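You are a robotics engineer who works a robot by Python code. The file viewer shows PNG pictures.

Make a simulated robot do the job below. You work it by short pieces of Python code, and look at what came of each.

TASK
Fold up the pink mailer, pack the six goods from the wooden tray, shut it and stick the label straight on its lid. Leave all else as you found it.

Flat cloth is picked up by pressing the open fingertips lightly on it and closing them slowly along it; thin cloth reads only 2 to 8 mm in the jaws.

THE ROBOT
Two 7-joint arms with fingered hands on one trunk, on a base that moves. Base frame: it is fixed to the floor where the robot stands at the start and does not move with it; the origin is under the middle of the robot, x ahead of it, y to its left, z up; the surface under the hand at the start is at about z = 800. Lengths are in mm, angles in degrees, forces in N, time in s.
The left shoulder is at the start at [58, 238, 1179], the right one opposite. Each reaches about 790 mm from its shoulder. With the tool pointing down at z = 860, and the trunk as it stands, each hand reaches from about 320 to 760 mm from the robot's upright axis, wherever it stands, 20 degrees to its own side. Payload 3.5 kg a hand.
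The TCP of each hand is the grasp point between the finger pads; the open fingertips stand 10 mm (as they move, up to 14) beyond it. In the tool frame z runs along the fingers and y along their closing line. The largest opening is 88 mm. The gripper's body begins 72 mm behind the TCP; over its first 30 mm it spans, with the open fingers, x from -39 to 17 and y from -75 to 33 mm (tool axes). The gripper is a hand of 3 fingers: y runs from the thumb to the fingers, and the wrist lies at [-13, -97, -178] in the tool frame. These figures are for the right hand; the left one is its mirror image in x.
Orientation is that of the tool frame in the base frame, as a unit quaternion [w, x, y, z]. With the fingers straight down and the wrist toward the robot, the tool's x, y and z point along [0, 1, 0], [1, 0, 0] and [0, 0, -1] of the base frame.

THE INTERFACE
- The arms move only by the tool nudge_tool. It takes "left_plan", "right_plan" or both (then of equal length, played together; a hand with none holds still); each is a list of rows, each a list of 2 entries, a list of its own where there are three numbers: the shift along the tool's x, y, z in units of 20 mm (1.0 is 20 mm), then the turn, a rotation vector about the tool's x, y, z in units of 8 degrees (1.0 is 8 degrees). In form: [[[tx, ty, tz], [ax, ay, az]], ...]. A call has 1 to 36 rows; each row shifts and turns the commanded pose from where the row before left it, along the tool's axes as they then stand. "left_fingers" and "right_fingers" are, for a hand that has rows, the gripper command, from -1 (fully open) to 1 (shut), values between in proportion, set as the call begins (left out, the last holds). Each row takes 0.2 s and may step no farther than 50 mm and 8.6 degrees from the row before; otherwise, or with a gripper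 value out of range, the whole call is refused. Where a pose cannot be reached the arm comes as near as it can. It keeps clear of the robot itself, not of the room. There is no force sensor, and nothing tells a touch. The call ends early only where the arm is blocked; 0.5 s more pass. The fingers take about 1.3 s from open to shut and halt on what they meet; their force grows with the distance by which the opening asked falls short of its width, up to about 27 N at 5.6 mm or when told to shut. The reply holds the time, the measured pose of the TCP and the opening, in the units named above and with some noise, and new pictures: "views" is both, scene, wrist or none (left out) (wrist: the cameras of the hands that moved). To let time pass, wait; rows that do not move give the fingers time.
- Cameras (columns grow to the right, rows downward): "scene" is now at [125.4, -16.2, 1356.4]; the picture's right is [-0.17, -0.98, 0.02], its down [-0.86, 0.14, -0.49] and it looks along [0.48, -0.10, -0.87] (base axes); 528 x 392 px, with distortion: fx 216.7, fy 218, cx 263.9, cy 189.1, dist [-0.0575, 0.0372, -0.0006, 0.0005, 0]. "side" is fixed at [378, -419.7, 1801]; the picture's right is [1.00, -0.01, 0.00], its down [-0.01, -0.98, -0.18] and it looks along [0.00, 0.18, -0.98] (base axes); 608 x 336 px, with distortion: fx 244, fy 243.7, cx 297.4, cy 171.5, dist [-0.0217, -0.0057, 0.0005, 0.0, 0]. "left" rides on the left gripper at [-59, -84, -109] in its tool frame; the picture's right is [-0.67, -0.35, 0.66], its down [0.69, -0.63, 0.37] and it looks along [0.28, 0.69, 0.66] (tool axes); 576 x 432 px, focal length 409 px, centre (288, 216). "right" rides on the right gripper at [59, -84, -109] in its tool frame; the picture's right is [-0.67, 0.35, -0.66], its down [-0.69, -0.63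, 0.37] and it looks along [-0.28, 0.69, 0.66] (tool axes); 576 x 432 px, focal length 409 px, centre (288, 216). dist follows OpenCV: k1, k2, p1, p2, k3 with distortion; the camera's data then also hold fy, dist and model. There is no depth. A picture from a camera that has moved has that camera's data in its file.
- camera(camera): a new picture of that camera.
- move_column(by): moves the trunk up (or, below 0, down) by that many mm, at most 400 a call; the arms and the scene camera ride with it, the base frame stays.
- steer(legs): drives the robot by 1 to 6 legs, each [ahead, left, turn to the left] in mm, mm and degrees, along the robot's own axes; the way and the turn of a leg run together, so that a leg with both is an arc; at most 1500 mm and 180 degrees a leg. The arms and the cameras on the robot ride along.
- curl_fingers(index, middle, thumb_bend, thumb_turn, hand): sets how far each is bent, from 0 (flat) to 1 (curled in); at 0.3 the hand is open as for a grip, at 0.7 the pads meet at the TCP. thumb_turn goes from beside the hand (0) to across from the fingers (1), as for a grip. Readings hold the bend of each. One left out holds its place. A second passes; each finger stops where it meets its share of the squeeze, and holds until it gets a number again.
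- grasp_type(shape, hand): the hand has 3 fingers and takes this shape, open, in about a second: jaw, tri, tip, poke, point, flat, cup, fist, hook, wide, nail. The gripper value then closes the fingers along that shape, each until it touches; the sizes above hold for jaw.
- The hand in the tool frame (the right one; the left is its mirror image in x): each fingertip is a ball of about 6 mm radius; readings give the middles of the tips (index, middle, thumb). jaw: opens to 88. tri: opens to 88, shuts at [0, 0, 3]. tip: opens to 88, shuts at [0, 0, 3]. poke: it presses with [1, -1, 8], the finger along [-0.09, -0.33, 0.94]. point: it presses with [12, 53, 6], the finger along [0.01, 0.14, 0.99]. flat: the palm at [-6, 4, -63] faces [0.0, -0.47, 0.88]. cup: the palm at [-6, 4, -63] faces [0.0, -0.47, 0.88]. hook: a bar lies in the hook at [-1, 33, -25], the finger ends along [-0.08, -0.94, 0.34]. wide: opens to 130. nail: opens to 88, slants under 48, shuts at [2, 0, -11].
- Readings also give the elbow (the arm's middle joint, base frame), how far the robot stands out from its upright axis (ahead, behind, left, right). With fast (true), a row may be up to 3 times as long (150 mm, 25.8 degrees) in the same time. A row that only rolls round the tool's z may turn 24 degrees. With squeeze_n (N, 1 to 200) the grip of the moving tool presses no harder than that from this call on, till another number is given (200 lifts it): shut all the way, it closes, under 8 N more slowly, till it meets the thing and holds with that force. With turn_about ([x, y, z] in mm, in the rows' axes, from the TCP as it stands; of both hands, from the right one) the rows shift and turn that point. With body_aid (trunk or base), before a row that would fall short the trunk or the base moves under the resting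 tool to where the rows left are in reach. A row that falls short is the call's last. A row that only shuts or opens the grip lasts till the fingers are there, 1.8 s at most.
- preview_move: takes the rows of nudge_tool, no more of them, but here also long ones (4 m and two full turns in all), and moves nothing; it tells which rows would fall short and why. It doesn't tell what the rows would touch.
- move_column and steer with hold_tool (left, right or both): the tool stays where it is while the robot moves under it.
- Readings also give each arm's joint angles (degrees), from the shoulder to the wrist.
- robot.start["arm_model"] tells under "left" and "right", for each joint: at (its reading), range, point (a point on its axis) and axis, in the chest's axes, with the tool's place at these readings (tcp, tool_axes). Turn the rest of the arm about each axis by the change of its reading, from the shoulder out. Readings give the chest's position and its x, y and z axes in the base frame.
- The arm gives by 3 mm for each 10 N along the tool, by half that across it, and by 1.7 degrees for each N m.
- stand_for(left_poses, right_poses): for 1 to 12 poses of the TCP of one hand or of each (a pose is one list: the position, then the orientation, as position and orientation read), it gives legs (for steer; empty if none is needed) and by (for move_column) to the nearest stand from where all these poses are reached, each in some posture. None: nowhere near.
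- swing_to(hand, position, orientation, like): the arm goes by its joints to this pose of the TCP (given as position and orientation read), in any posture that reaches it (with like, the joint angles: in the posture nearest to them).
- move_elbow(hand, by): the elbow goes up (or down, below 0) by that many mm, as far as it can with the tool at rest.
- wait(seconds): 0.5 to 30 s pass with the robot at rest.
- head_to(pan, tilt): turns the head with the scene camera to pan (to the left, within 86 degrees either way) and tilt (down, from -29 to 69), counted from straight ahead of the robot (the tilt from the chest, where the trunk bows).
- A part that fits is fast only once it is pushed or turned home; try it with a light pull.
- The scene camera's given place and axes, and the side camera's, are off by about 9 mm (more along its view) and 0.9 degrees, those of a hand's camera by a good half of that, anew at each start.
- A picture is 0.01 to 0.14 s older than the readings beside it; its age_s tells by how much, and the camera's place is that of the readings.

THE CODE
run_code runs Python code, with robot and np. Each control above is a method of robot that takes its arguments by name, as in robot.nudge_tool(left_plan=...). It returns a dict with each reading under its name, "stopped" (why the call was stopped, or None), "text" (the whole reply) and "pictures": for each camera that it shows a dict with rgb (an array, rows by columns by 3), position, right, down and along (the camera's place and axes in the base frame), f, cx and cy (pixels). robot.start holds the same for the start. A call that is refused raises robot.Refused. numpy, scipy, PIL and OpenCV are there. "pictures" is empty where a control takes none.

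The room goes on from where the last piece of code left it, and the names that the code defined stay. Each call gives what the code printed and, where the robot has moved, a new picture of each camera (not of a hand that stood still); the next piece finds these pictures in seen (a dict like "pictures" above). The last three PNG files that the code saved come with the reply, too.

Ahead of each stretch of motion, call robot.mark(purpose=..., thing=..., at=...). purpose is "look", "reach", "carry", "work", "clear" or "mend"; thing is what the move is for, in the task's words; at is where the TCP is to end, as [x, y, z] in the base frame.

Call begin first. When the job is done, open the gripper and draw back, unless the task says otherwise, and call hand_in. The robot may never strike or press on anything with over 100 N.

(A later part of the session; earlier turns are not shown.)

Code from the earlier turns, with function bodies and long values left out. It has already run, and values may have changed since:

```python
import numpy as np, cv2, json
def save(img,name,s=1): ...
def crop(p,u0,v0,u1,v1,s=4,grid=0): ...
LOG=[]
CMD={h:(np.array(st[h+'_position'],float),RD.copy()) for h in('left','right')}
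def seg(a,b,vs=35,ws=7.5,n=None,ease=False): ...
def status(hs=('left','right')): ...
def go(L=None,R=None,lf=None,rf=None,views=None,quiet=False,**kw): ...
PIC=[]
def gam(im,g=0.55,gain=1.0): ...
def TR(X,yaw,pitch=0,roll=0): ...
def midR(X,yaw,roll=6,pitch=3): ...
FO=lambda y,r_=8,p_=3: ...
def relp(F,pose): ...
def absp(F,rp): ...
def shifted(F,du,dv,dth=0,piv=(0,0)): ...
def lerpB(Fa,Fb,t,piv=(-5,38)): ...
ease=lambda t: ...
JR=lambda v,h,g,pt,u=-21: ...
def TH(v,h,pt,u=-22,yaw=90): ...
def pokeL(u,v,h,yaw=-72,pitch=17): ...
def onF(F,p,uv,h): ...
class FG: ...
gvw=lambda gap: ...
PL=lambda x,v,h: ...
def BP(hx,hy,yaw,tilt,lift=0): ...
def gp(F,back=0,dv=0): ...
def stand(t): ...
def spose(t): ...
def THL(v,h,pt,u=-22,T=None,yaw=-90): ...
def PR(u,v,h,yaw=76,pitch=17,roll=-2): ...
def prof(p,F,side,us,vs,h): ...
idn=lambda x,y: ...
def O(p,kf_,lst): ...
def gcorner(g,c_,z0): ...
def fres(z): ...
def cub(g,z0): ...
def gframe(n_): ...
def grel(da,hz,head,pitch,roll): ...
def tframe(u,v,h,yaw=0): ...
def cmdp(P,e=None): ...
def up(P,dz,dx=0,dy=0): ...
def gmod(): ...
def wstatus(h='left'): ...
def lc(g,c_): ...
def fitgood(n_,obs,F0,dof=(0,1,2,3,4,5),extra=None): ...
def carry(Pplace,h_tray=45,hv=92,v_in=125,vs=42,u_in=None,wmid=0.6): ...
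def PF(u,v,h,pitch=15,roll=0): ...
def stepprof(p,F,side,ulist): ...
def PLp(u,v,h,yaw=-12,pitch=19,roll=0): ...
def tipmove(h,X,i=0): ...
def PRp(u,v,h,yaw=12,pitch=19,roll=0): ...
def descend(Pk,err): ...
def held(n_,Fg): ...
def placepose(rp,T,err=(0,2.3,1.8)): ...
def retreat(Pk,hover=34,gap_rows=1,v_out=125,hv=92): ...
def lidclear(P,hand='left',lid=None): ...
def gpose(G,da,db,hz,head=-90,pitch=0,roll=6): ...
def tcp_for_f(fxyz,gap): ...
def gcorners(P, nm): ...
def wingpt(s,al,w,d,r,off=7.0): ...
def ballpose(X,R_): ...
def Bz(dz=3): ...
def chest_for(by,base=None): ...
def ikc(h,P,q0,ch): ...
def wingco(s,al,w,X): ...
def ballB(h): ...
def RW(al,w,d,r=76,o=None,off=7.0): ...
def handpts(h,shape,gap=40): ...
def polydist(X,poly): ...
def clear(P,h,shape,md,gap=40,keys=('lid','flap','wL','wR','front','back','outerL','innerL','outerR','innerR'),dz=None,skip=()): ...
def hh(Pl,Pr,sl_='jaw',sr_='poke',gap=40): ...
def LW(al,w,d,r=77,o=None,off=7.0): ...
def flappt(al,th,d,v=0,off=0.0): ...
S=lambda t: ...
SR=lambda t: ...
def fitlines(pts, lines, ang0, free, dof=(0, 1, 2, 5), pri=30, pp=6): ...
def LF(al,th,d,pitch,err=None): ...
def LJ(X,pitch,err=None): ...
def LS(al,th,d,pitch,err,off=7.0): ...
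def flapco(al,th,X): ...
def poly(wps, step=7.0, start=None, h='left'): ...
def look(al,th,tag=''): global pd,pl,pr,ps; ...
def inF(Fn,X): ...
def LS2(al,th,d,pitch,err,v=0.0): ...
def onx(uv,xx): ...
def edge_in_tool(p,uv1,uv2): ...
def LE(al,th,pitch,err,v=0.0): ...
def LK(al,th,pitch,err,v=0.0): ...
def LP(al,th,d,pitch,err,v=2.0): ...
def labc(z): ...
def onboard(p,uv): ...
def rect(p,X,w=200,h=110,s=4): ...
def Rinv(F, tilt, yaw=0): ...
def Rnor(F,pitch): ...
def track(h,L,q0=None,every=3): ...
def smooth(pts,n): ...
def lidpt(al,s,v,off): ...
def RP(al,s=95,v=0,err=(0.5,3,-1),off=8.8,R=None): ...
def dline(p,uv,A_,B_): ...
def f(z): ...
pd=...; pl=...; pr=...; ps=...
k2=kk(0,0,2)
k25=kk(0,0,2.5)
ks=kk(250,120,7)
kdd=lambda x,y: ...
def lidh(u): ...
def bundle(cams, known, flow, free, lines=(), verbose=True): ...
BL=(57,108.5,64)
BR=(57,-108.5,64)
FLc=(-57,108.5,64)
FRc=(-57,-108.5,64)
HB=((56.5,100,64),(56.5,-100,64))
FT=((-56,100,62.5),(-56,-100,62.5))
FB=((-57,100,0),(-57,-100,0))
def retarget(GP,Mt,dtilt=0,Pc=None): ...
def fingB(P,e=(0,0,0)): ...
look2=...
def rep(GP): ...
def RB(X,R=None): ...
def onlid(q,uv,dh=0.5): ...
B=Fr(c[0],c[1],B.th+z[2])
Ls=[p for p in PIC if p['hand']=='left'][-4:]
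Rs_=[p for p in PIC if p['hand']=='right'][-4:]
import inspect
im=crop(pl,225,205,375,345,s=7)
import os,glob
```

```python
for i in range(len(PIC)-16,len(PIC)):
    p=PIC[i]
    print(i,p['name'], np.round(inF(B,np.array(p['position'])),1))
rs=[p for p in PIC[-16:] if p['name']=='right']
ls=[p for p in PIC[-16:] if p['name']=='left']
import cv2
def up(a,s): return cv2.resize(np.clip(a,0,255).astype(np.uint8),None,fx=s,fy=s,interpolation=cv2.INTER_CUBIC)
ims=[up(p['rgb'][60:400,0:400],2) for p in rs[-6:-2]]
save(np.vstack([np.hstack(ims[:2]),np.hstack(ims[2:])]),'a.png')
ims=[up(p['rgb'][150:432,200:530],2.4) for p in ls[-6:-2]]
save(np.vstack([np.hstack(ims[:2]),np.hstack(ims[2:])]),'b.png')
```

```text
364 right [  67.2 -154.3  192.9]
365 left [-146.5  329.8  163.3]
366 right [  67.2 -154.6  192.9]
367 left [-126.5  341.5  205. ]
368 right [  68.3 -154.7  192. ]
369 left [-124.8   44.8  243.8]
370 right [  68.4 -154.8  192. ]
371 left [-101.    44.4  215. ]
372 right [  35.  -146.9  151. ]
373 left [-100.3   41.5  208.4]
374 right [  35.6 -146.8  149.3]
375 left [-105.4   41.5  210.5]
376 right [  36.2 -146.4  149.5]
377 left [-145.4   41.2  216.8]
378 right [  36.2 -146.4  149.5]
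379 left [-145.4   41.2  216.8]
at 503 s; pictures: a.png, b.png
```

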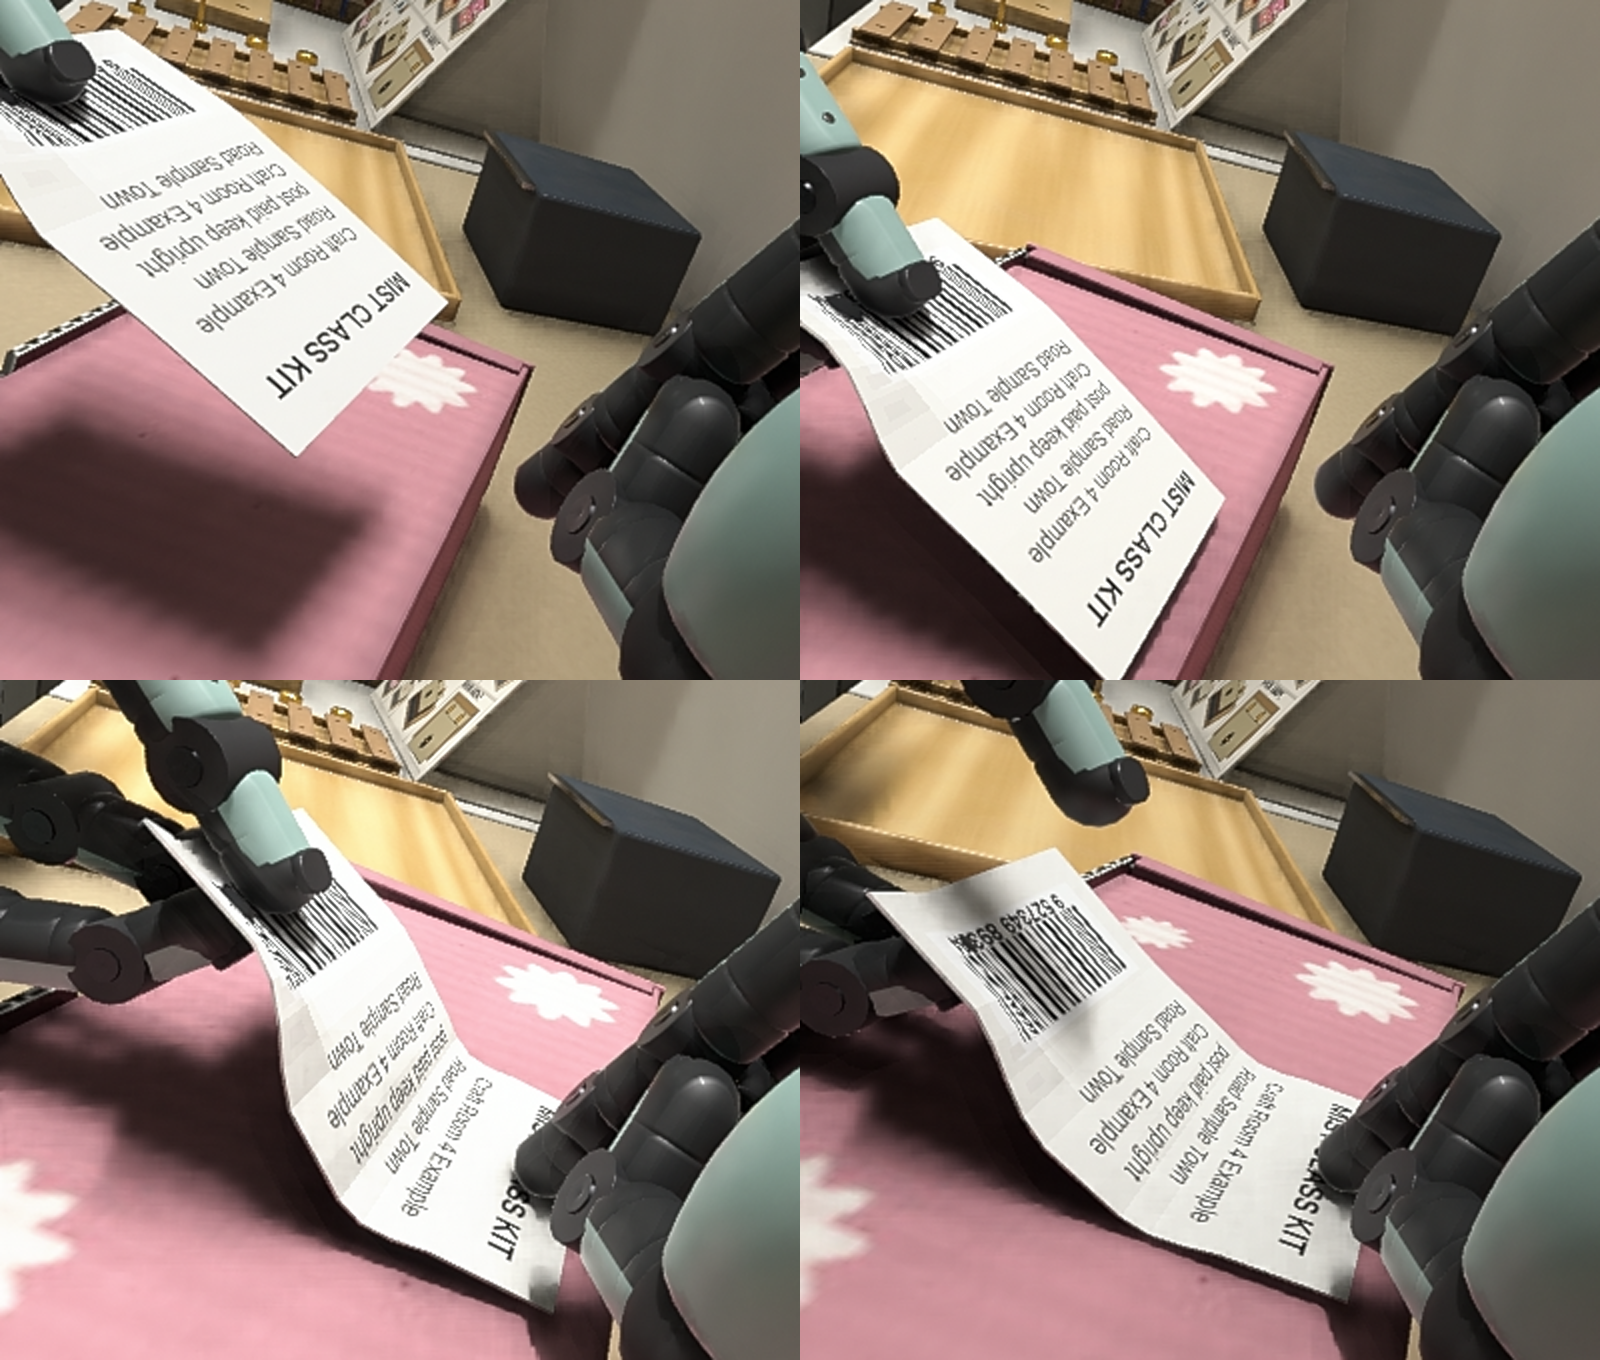

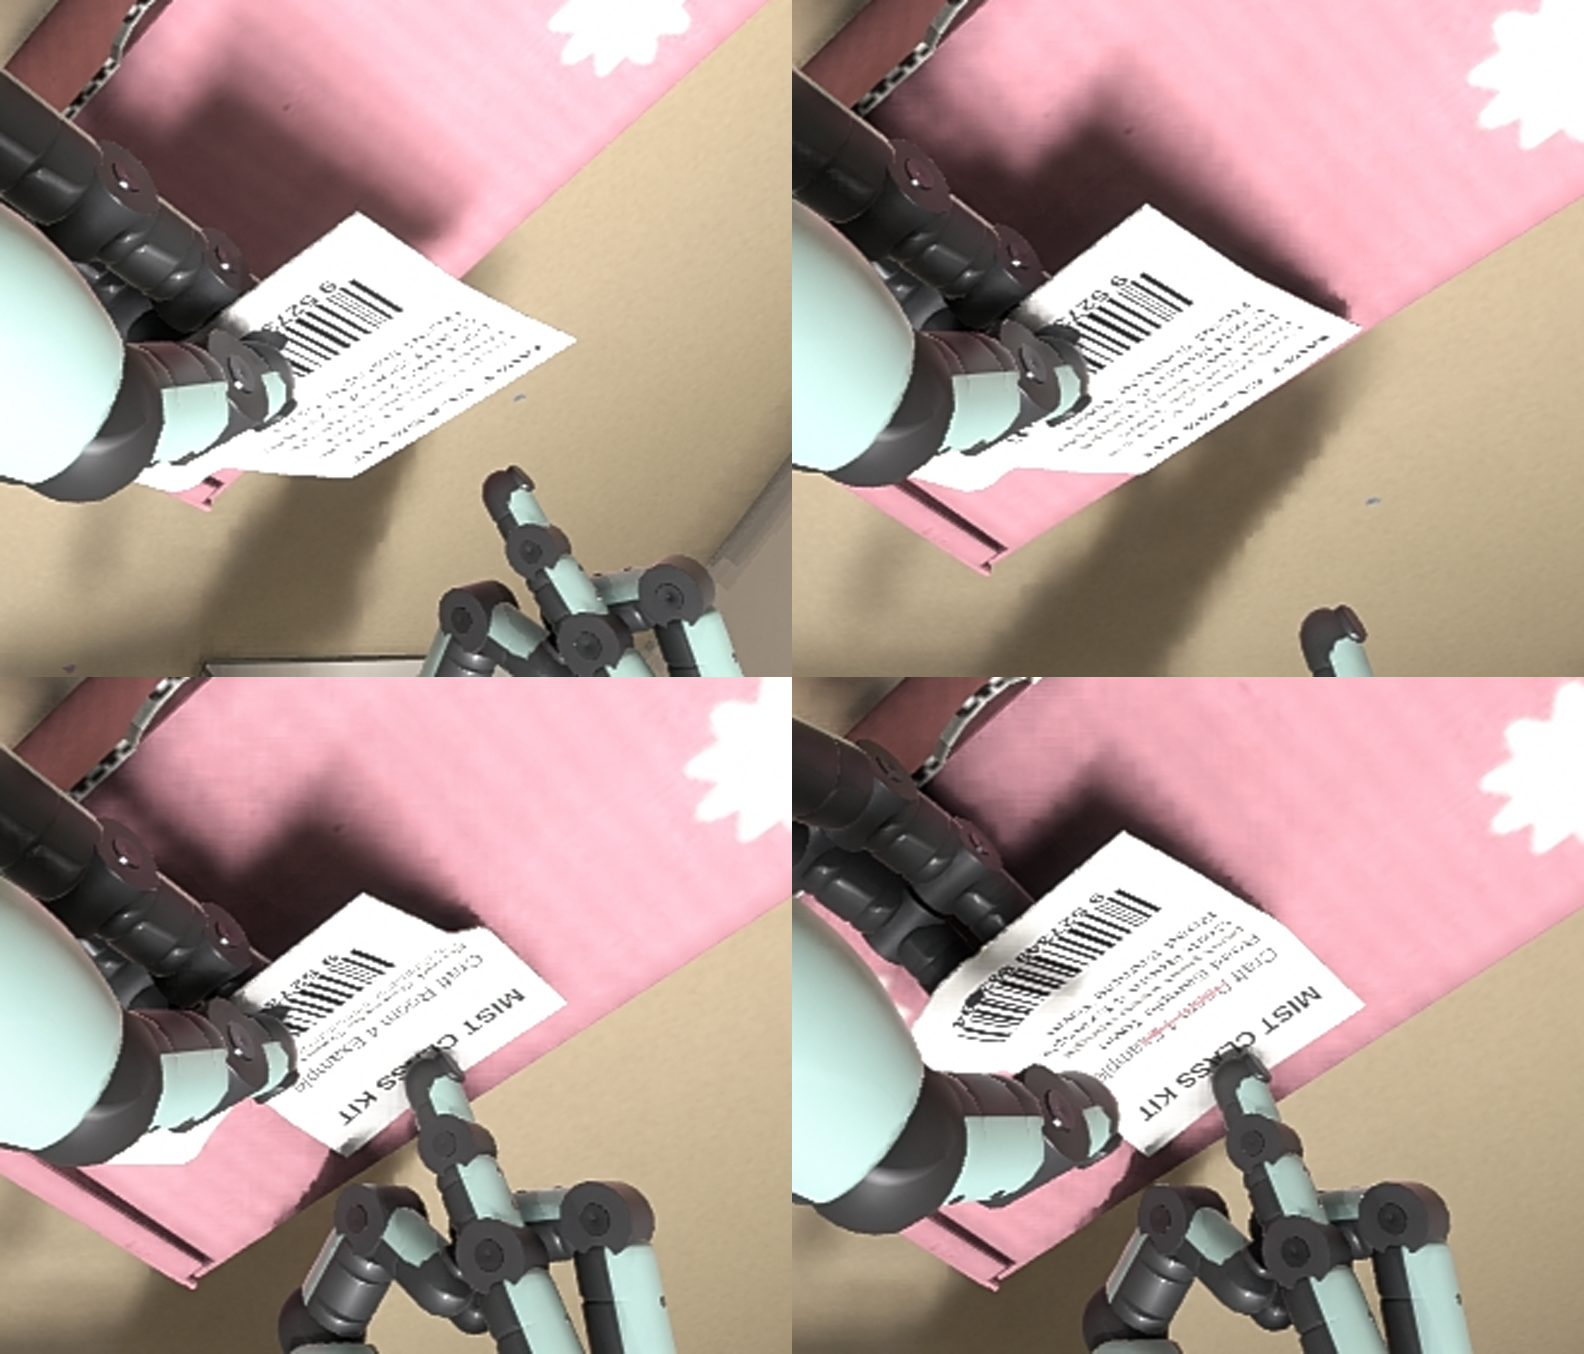

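```python
def sh(x,d=0):
    if isinstance(x,dict):
        if 'rgb' in x: return '<pic %s>'%x.get('name')
        return {k:sh(v) for k,v in x.items()}
    if isinstance(x,(list,tuple)): return [sh(v) for v in x]
    if isinstance(x,np.ndarray): return np.round(x,1).tolist() if x.size<20 else x.shape
    return x
for n in ['cams','known','flow','free','lines','FP','GP','Q']:
    print(n, sh(globals().get(n)))
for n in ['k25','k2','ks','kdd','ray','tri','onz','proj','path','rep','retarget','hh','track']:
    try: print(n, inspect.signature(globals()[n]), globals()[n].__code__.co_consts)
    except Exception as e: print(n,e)
print(sh(CMD)); print(type(B), [a for a in dir(B) if not a.startswith('_')])
print(len(LOG), sh(LOG[-1]) if len(str(sh(LOG[-1])))<1500 else str(sh(LOG[-1]))[:1500])
```

```text
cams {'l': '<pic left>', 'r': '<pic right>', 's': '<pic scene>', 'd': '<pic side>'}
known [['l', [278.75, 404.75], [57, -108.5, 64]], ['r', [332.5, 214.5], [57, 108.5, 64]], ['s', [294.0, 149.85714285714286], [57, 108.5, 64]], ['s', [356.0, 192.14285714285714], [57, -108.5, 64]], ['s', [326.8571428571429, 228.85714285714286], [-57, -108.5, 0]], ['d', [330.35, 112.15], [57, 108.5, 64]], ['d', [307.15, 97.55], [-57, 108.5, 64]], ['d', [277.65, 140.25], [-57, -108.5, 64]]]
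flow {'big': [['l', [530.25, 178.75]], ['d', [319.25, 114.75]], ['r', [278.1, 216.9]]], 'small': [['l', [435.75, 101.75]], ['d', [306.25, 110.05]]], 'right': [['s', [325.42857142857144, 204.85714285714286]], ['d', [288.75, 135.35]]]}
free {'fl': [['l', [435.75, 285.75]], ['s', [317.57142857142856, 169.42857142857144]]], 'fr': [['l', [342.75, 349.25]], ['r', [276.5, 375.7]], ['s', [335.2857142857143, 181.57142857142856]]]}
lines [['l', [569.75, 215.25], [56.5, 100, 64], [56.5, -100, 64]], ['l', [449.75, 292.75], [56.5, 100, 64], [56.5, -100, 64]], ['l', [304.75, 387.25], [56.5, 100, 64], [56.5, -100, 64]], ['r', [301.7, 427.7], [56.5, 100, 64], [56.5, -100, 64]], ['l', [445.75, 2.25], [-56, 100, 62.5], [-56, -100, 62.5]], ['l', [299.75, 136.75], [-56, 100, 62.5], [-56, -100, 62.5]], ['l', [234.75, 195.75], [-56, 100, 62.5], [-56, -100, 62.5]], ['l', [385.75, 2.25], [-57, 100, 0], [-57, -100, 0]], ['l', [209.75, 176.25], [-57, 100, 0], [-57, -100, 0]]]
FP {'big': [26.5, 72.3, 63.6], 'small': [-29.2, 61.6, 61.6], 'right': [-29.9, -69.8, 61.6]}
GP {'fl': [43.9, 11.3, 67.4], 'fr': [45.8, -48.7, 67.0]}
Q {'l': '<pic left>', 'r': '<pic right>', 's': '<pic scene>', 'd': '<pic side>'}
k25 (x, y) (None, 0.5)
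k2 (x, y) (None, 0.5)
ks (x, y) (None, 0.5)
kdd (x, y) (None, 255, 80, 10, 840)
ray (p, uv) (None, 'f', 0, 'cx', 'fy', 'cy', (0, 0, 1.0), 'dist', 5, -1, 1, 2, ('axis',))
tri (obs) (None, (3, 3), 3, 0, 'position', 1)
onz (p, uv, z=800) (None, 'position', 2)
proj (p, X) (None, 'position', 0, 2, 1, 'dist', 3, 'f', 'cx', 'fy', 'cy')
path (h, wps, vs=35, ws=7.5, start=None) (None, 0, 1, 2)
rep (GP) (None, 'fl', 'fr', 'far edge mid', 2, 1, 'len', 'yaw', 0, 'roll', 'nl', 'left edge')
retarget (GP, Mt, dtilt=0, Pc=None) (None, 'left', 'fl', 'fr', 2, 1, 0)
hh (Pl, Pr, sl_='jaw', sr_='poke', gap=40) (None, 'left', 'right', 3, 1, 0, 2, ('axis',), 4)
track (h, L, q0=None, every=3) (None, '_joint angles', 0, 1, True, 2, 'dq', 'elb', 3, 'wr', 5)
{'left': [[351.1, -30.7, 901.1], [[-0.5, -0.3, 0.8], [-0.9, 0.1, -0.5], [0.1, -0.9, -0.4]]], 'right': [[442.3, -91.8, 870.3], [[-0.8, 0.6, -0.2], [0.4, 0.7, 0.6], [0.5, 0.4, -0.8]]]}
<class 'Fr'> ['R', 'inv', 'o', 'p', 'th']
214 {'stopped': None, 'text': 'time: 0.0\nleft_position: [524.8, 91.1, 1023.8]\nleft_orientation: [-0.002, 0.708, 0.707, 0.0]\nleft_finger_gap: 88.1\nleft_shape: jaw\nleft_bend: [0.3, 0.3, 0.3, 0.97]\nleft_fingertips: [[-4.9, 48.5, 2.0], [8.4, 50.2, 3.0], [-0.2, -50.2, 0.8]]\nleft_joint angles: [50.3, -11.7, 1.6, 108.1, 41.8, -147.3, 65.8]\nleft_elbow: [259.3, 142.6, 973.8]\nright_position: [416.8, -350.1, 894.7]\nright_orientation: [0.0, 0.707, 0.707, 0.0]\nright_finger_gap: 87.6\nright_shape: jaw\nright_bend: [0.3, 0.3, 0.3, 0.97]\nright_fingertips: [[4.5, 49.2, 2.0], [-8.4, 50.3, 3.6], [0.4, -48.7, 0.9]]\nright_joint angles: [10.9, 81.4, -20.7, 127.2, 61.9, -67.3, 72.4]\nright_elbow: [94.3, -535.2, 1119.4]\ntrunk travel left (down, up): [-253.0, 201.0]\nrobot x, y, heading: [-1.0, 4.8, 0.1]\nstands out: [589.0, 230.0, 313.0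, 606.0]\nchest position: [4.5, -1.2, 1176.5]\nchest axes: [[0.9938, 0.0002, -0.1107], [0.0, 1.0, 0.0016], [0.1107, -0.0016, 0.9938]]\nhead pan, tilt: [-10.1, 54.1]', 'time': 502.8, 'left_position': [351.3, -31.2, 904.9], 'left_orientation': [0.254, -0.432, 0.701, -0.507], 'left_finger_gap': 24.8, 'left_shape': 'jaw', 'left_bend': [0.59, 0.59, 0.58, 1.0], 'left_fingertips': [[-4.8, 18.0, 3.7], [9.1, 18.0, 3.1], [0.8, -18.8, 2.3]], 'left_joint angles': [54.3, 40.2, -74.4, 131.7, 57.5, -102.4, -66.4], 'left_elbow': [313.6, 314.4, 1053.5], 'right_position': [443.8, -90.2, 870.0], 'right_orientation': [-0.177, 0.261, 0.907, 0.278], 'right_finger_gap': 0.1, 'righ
at 503 s; pictures: none, as the robot has not moved
```

```python
print(BL,BR,FLc,FRc,HB,FT,FB)
cams={'l':pl,'r':pr,'s':ps,'d':pd}
known=[('r',k2(661,428),BL),('l',k2(657,846),BR),('s',ks(311,212),BL),('s',ks(745,508),BR),('s',ks(541,765),(-57,-108.5,0)),('d',kdd(1598,326),BL),('d',kdd(1366,180),FLc),('d',kdd(1071,607),FRc)]
flow={'big':[('r',k2(552,431)),('s',ks(330,301)),('d',kdd(1487,352))],'small':[('l',k2(968,341)),('r',k2(349,371)),('s',ks(262,400)),('d',kdd(1357,305))],'right':[('s',ks(531,597)),('d',kdd(1182,558))]}
free={'fl':[('l',k2(878,563)),('r',k2(426,492)),('s',ks(417,405)),('d',kdd(1372,440))],'fr':[('l',k2(700,681)),('r',k2(303,663)),('s',ks(543,491)),('d',kdd(1297,566))],'nl':[('l',k2(690,434)),('r',k2(75,199)),('d',kdd(1192,308))],'nr':[('s',ks(421,607)),('d',kdd(1112,432))]}
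lines=[('l',k2(1150,549),*HB),('l',k2(900,698),*HB),('r',k2(590,860),*HB),('l',k2(1050,148),*FT),('l',k2(730,400),*FT),('l',k2(900,118),*FB),('l',k2(560,408),*FB)]
z,F,Q,FP,GP=bundle(cams,known,flow,free,lines)
print(sh(GP)); rep(GP)
print(F.o,F.th,B.o,B.th)
```

```text
(57, 108.5, 64) (57, -108.5, 64) (-57, 108.5, 64) (-57, -108.5, 64) ((56.5, 100, 64), (56.5, -100, 64)) ((-56, 100, 62.5), (-56, -100, 62.5)) ((-57, 100, 0), (-57, -100, 0))
box [-0.  -0.1 -0. ] cams {'l': [-1.7, 2.0, 1.4, 0.2, 0.2, 0.2], 'r': [1.6, -1.5, 2.2, 0.2, 0.1, 0.1], 's': [1.0, -0.2, 0.5, 0.0, 0.1, -0.2], 'd': [-1.1, -0.1, -0.0, -0.1, 0.1, -0.1]}
{'big': [26.3, 72.3, 63.6], 'small': [-30.1, 61.8, 61.6], 'right': [-30.1, -70.0, 61.6], 'fl': [8.3, 12.6, 64.0], 'fr': [9.5, -47.3, 63.8], 'nl': [-75.6, 11.1, 95.9], 'nr': [-75.8, -48.3, 91.1]}
res [-0.2 -0.1 -2.  -0.2 -0.2  0.5  0.1 -1.  -0.7  1.6 -0.2 -0.9 -0.6  0.2
  0.2 -1.3 -0.1 -0.2  0.3 -0.3 -0.   0.1 -0.3 -0.2  0.3  0.1  0.2 -0.2
 -0.  -0.3 -0.3 -0.2 -0.3  0.7  0.5 -0.2 -0.2 -0.2  0.4  0.3 -0.   1.3
  1.8  0.3 -0.4  0.2  0.  -0.2 -0.6 -0.6 -0.5 -0.1  0.3 -0.1  0.9  0.1
  0.1  0.1  0.2 -0.2  0.4 -0.2  0.5  0.6  0.8 -1.4 -0.4]
{'fl': [8.3, 12.6, 64.0], 'fr': [9.5, -47.3, 63.8], 'nl': [-75.6, 11.1, 95.9], 'nr': [-75.8, -48.3, 91.1]}
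far edge mid [  8.9 -17.3  63.9] len 59.9 yaw 1.2 roll 0.1
left edge [ 83.9   1.6 -32. ] 89.8 yaw 1.1
Traceback (most recent call last):
  File "code412", line 9, in <module>
    print(F.o,F.th,B.o,B.th)
              ^^^^
AttributeError: 'Fr6' object has no attribute 'th'
at 503 s; pictures: none, as the robot has not moved
```

```python
def dB(d): return B.R@np.array(d,float)
print(type(CMD['left']), type(CMD['left'][0]))
PL0=(np.array(CMD['left'][0]).copy(),np.array(CMD['left'][1]).copy())
def PLd(d): return (PL0[0]+dB(d),PL0[1])
robot.mark(purpose='mend',thing='label',at=list(map(float,PLd((38.5,-1.5,0))[0])))
L=seg(CMD['left'],PLd((16,-0.6,3)),n=4)
R=seg(CMD['right'],RB((42,-19,85)),n=4)
go(L,R)
look2()
```

```text
<class 'tuple'> <class 'numpy.ndarray'>
t 504.1
left B [-54.6 -21.8 107.2] err [-1.4  0.8  3.1] aerr [-0.3 -0.1  0.5] gap 25.5 bend [0.59, 0.58, 0.58, 1.0] q [55.9, 39.3, -73.6, 129.0, 58.7, -100.8, -68.1] elb [316.9, 306.0, 1058.9]
   tips(B) [[-57.8, -18.7, 88.7], [-57.9, -32.8, 89.6], [-45.8, -20.7, 123.9]] tool [[-4.8, 18.0, 3.7], [9.3, 18.6, 2.9], [0.8, -18.8, 2.3]]
right B [ 43.8 -19.7  85.2] err [ 0.4  2.9 -2.1] aerr [-0.5 -0.2  0.3] gap 0.1 bend [0.71, 0.93, 1.0, 1.0] q [48.9, 28.2, -44.5, 69.4, 131.0, -62.5, -29.7] elb [162.4, -369.4, 1018.9]
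   tips(B) [[40.6, -18.0, 84.3], [68.6, -38.3, 111.8], [55.6, -35.0, 113.9]] tool [[2.2, 0.9, 2.9], [-6.9, -3.9, -40.1], [5.1, -1.2, -34.2]]
at 504 s; pictures: scene, right, left, side, a.png, b.png, c.png
```

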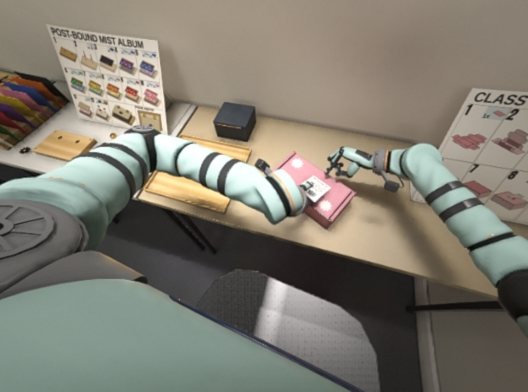

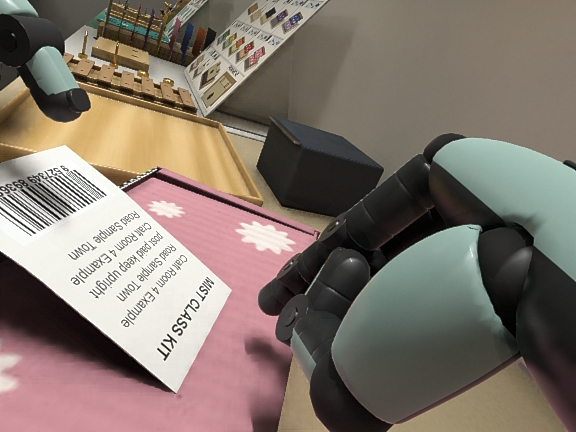

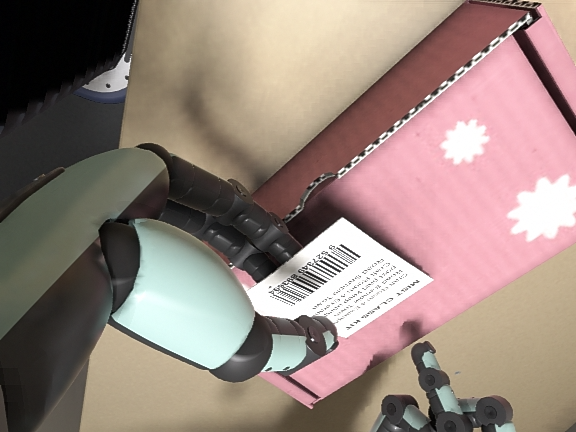

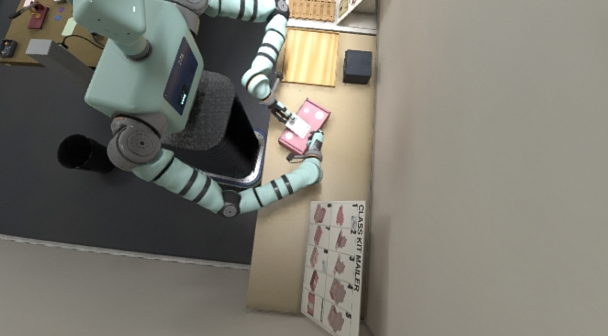

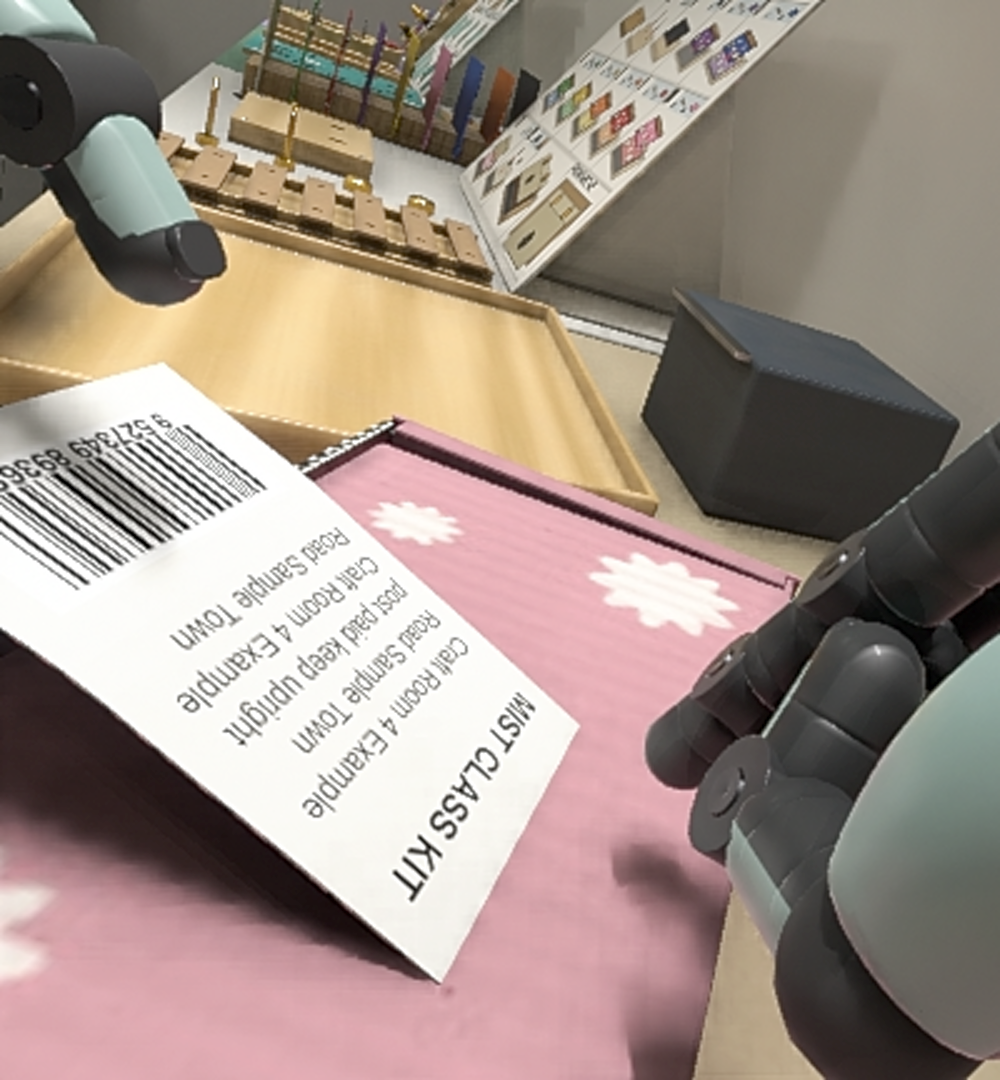

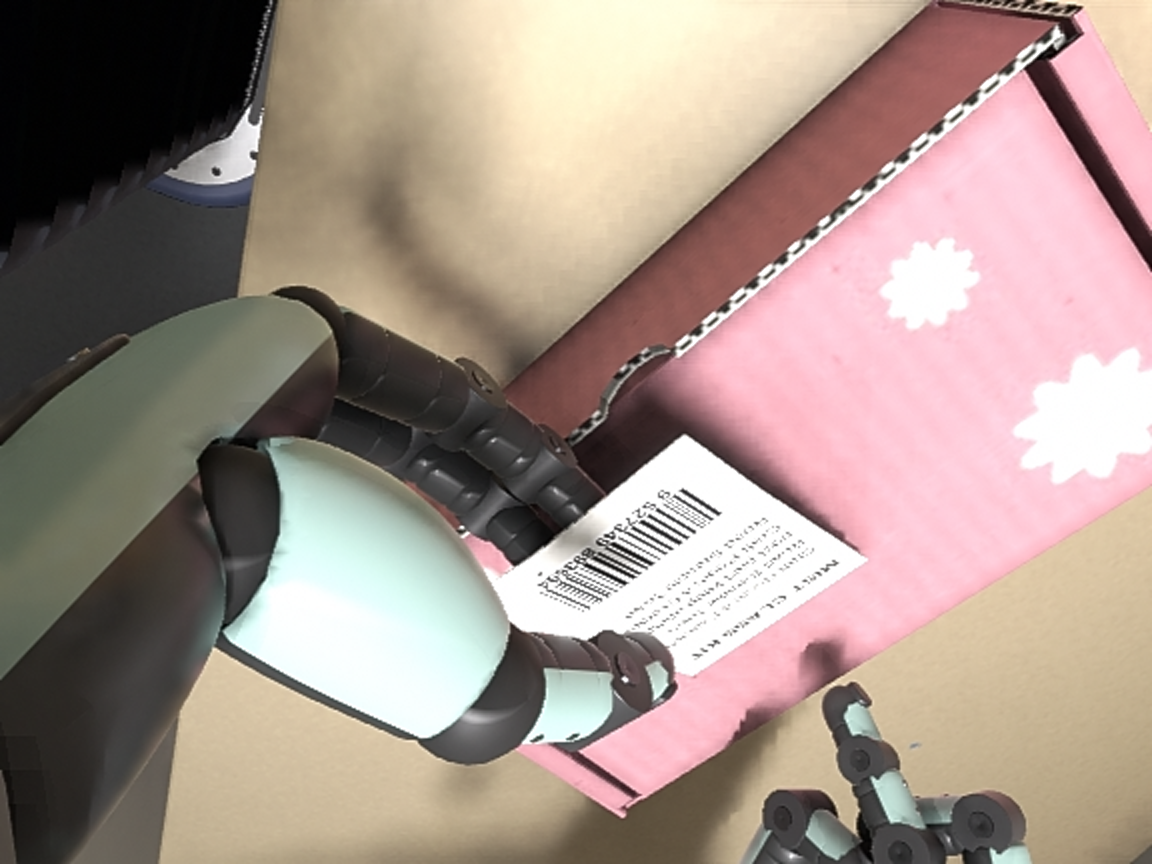

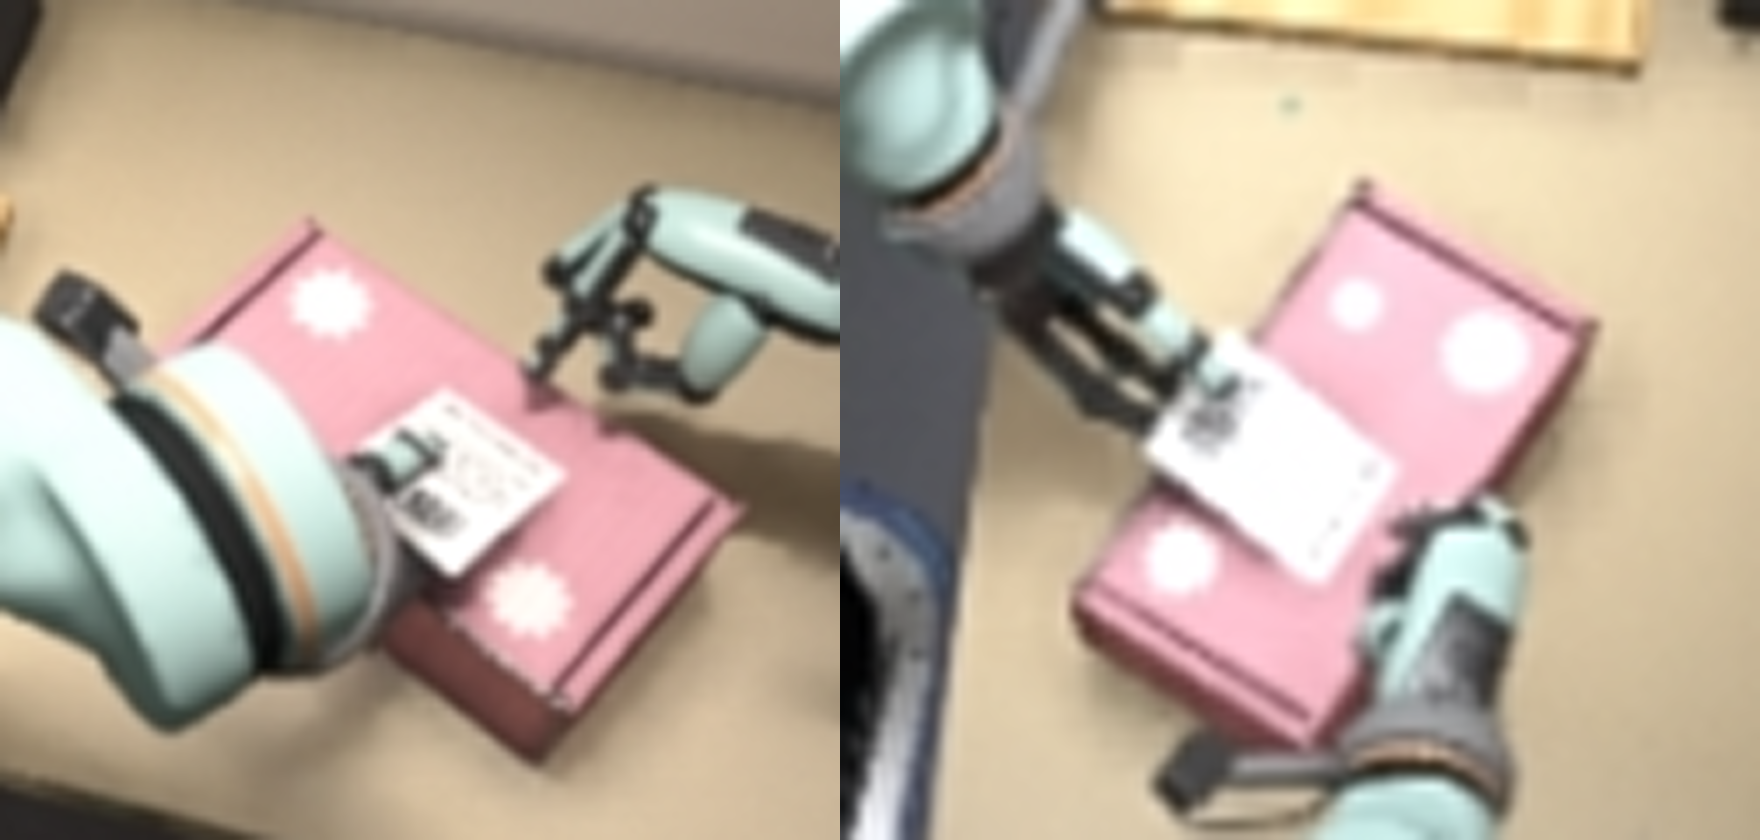

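```python
L=seg(CMD['left'],PLd((39.5,-2.2,-1)),n=5)
go(L)
look2()
```

```text
t 505.6
left B [-28.9 -23.  102.1] err [0.8 1.2 2. ] aerr [-0.3 -0.1  0.5] gap 25.0 bend [0.59, 0.59, 0.58, 1.0] q [57.2, 37.6, -73.0, 123.8, 58.6, -97.2, -71.6] elb [321.6, 296.6, 1060.9]
   tips(B) [[-32.0, -19.9, 83.6], [-31.9, -33.0, 85.4], [-20.0, -21.9, 118.8]] tool [[-4.8, 18.0, 3.7], [8.4, 17.6, 2.8], [0.8, -18.8, 2.3]]
at 506 s; pictures: scene, left, side, a.png, b.png, c.png
```

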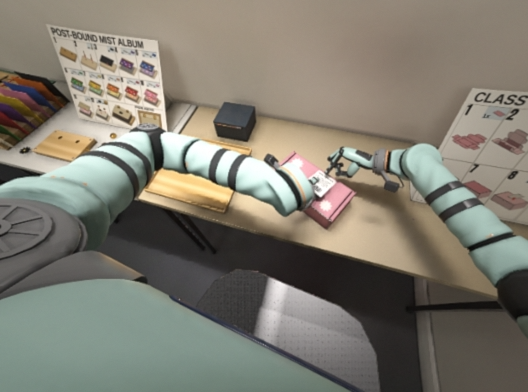

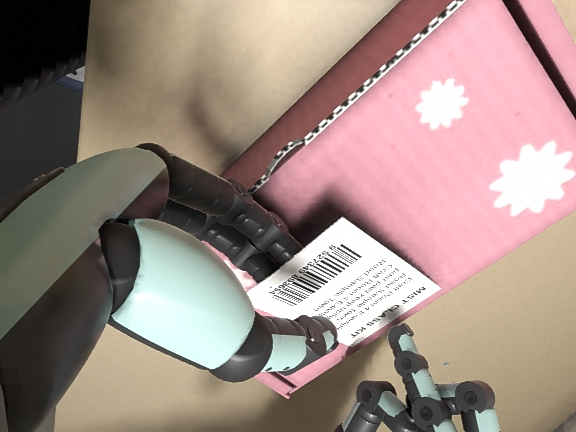

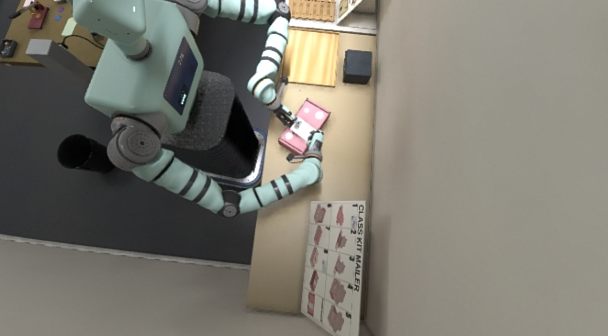

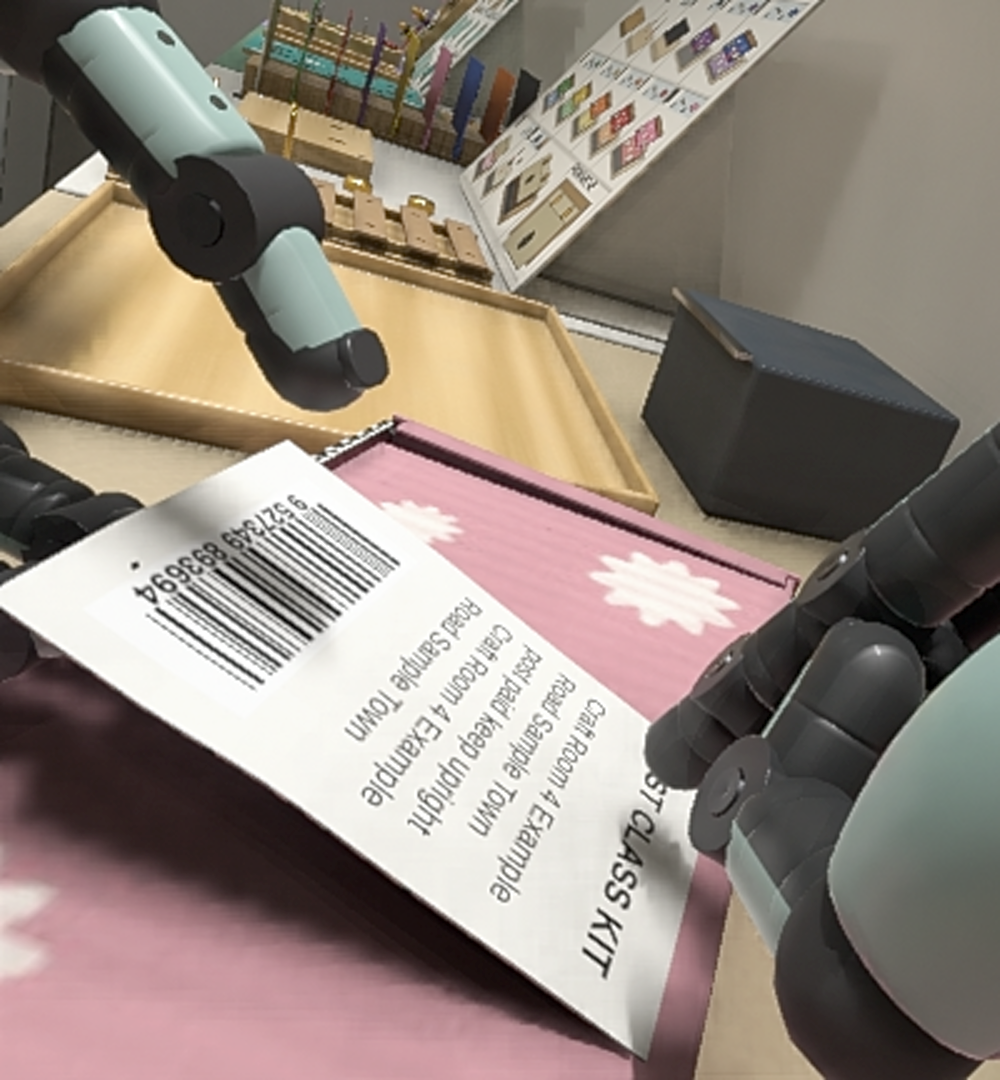

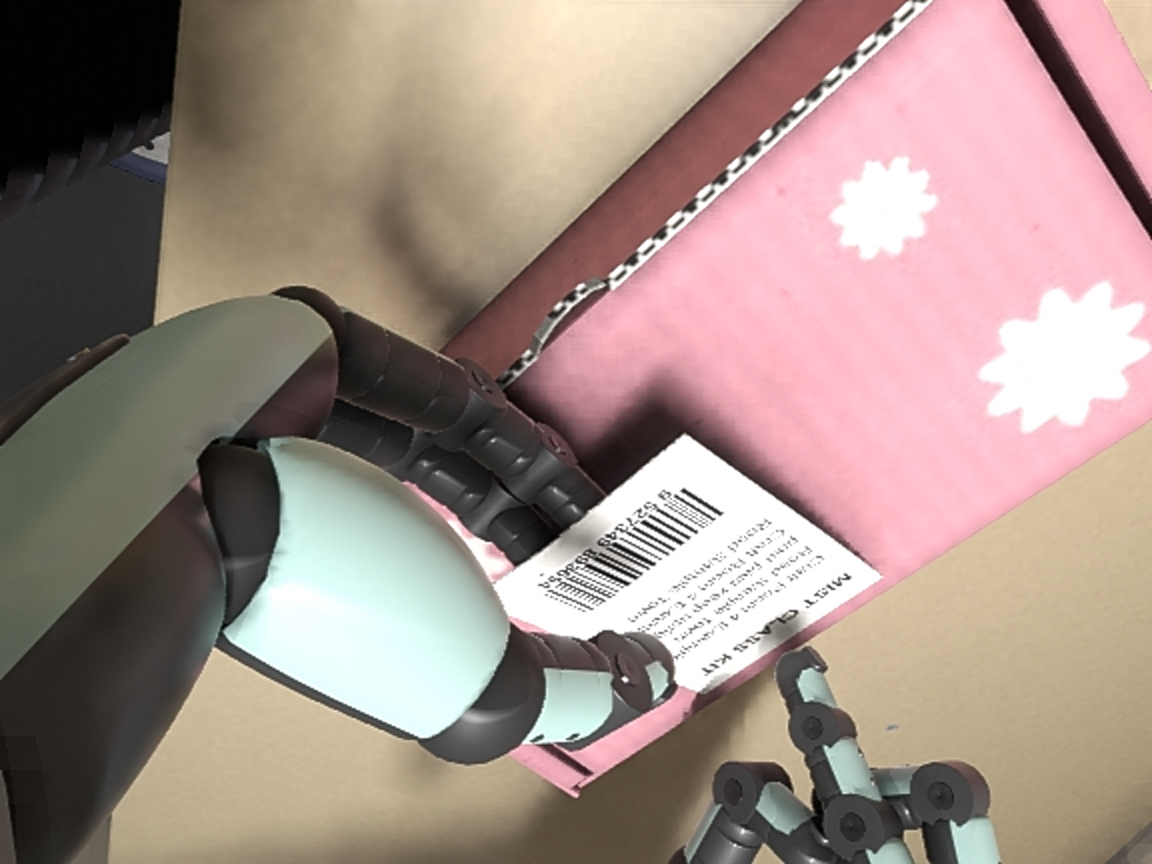

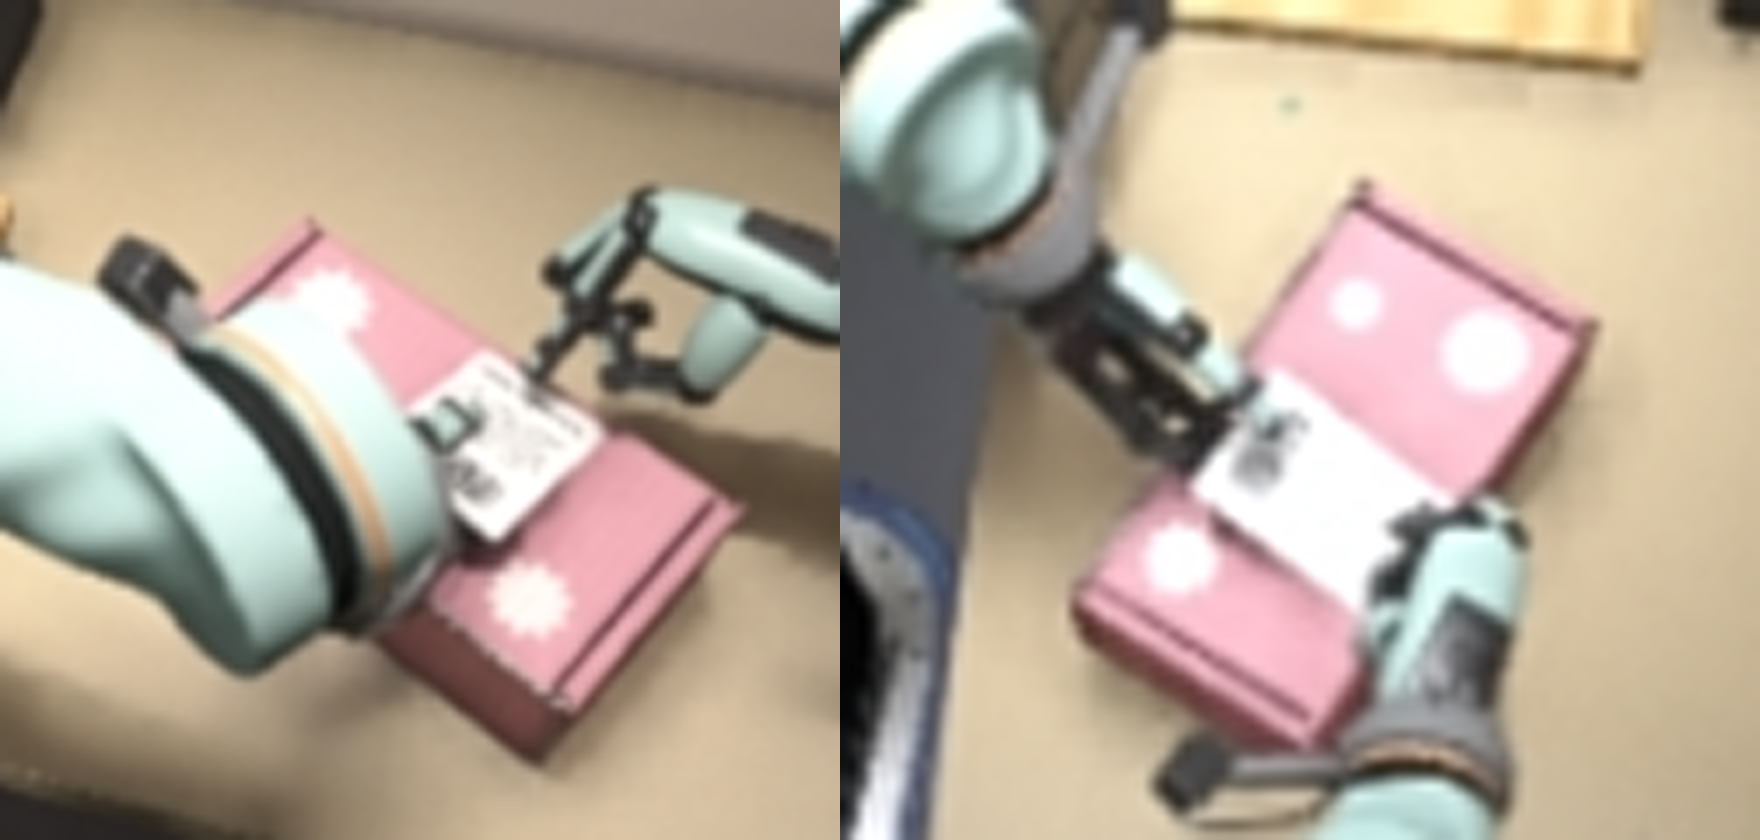

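```python
cams={'l':pl,'r':pr,'s':ps,'d':pd}
stat=[('s',ks(311,212),BL),('s',ks(745,508),BR),('s',ks(541,765),(-57,-108.5,0)),('d',kdd(1598,326),BL),('d',kdd(1366,180),FLc),('d',kdd(1071,607),FRc)]
known=[('r',k25(798,578),BL),('l',k2(577,797),BR)]+stat
flow={'big':[('r',k25(665,594)),('l',k2(1064,356)),('d',kdd(1487,352))],'small':[('l',k2(883,207)),('d',kdd(1357,305))],'right':[('s',ks(531,597)),('d',kdd(1182,558))]}
free={'fl':[('l',k2(882,577)),('s',ks(487,349))],'fr':[('l',k2(704,694)),('r',k25(646,1060)),('s',ks(607,432))],'nl':[('l',k2(686,434)),('r',k25(287,440)),('d',kdd(1268,369))],'nr':[('s',ks(496,543)),('d',kdd(1188,492)),('r',k25(-3,603))]}
lines=[('l',k2(1150,425),*HB),('l',k2(900,584),*HB),('r',k25(700,1060),*HB),('l',k2(915,10),*FT),('l',k2(620,272),*FT),('l',k2(795,0),*FB),('l',k2(445,350),*FB)]
z,F,Q,FP,GP=bundle(cams,known,flow,free,lines)
rep(GP)
print(onlid(Q['l'],k2(882,577)),onlid(Q['l'],k2(704,694)),onlid(Q['r'],k25(646,1060)),onlid(Q['r'],k25(694,870)))
save(gam(crop(pr,0,160,300,432,s=4),0.9),'a.png')
```

```text
box [-0.2  0.1  0.1] cams {'l': [-0.1, 0.5, 1.1, 0.3, 0.0, -0.1], 'r': [0.6, -1.5, 1.4, 0.2, 0.0, 0.1], 's': [0.6, 0.5, 0.7, -0.2, 0.2, -0.1], 'd': [-0.9, 0.3, -0.2, -0.3, 0.1, 0.1]}
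{'big': [26.6, 71.3, 63.6], 'small': [-29.5, 61.0, 61.6], 'right': [-29.5, -69.6, 61.6], 'fl': [47.7, 8.1, 67.1], 'fr': [49.5, -51.2, 65.2], 'nl': [-36.2, 7.6, 94.0], 'nr': [-35.7, -51.4, 91.0]}
res [ 0.3  0.6 -0.3 -0.  -0.1  0.6  0.  -0.5 -0.9  1.9 -0.3 -1.  -0.7  0.
 -0.  -1.3 -0.4 -0.6  0.5  0.4 -0.6  0.7  0.1 -0.  -0.4  0.3 -0.3 -0.1
 -0.1  0.5  0.1  0.  -0.   0.2  0.4 -0.2 -0.3 -0.   1.3 -0.1 -0.9 -0.1
  0.5 -0.1  1.2 -0.4  0.1 -0.8  1.1 -0.6 -0.3  0.1 -1.1  0.2  0.8 -0.4
  2.1  0.4 -1.9]
far edge mid [ 48.6 -21.5  66.2] len 59.3 yaw 1.7 roll 1.8
left edge [ 84.    0.5 -26.9] 88.2 yaw 0.3
[49.9  7.6 64.9] [ 49.8 -51.6  64.9] [ 49.6 -50.8  64.9] [ 49.4 -15.9  64.9]
at 506 s; pictures: a.png
```

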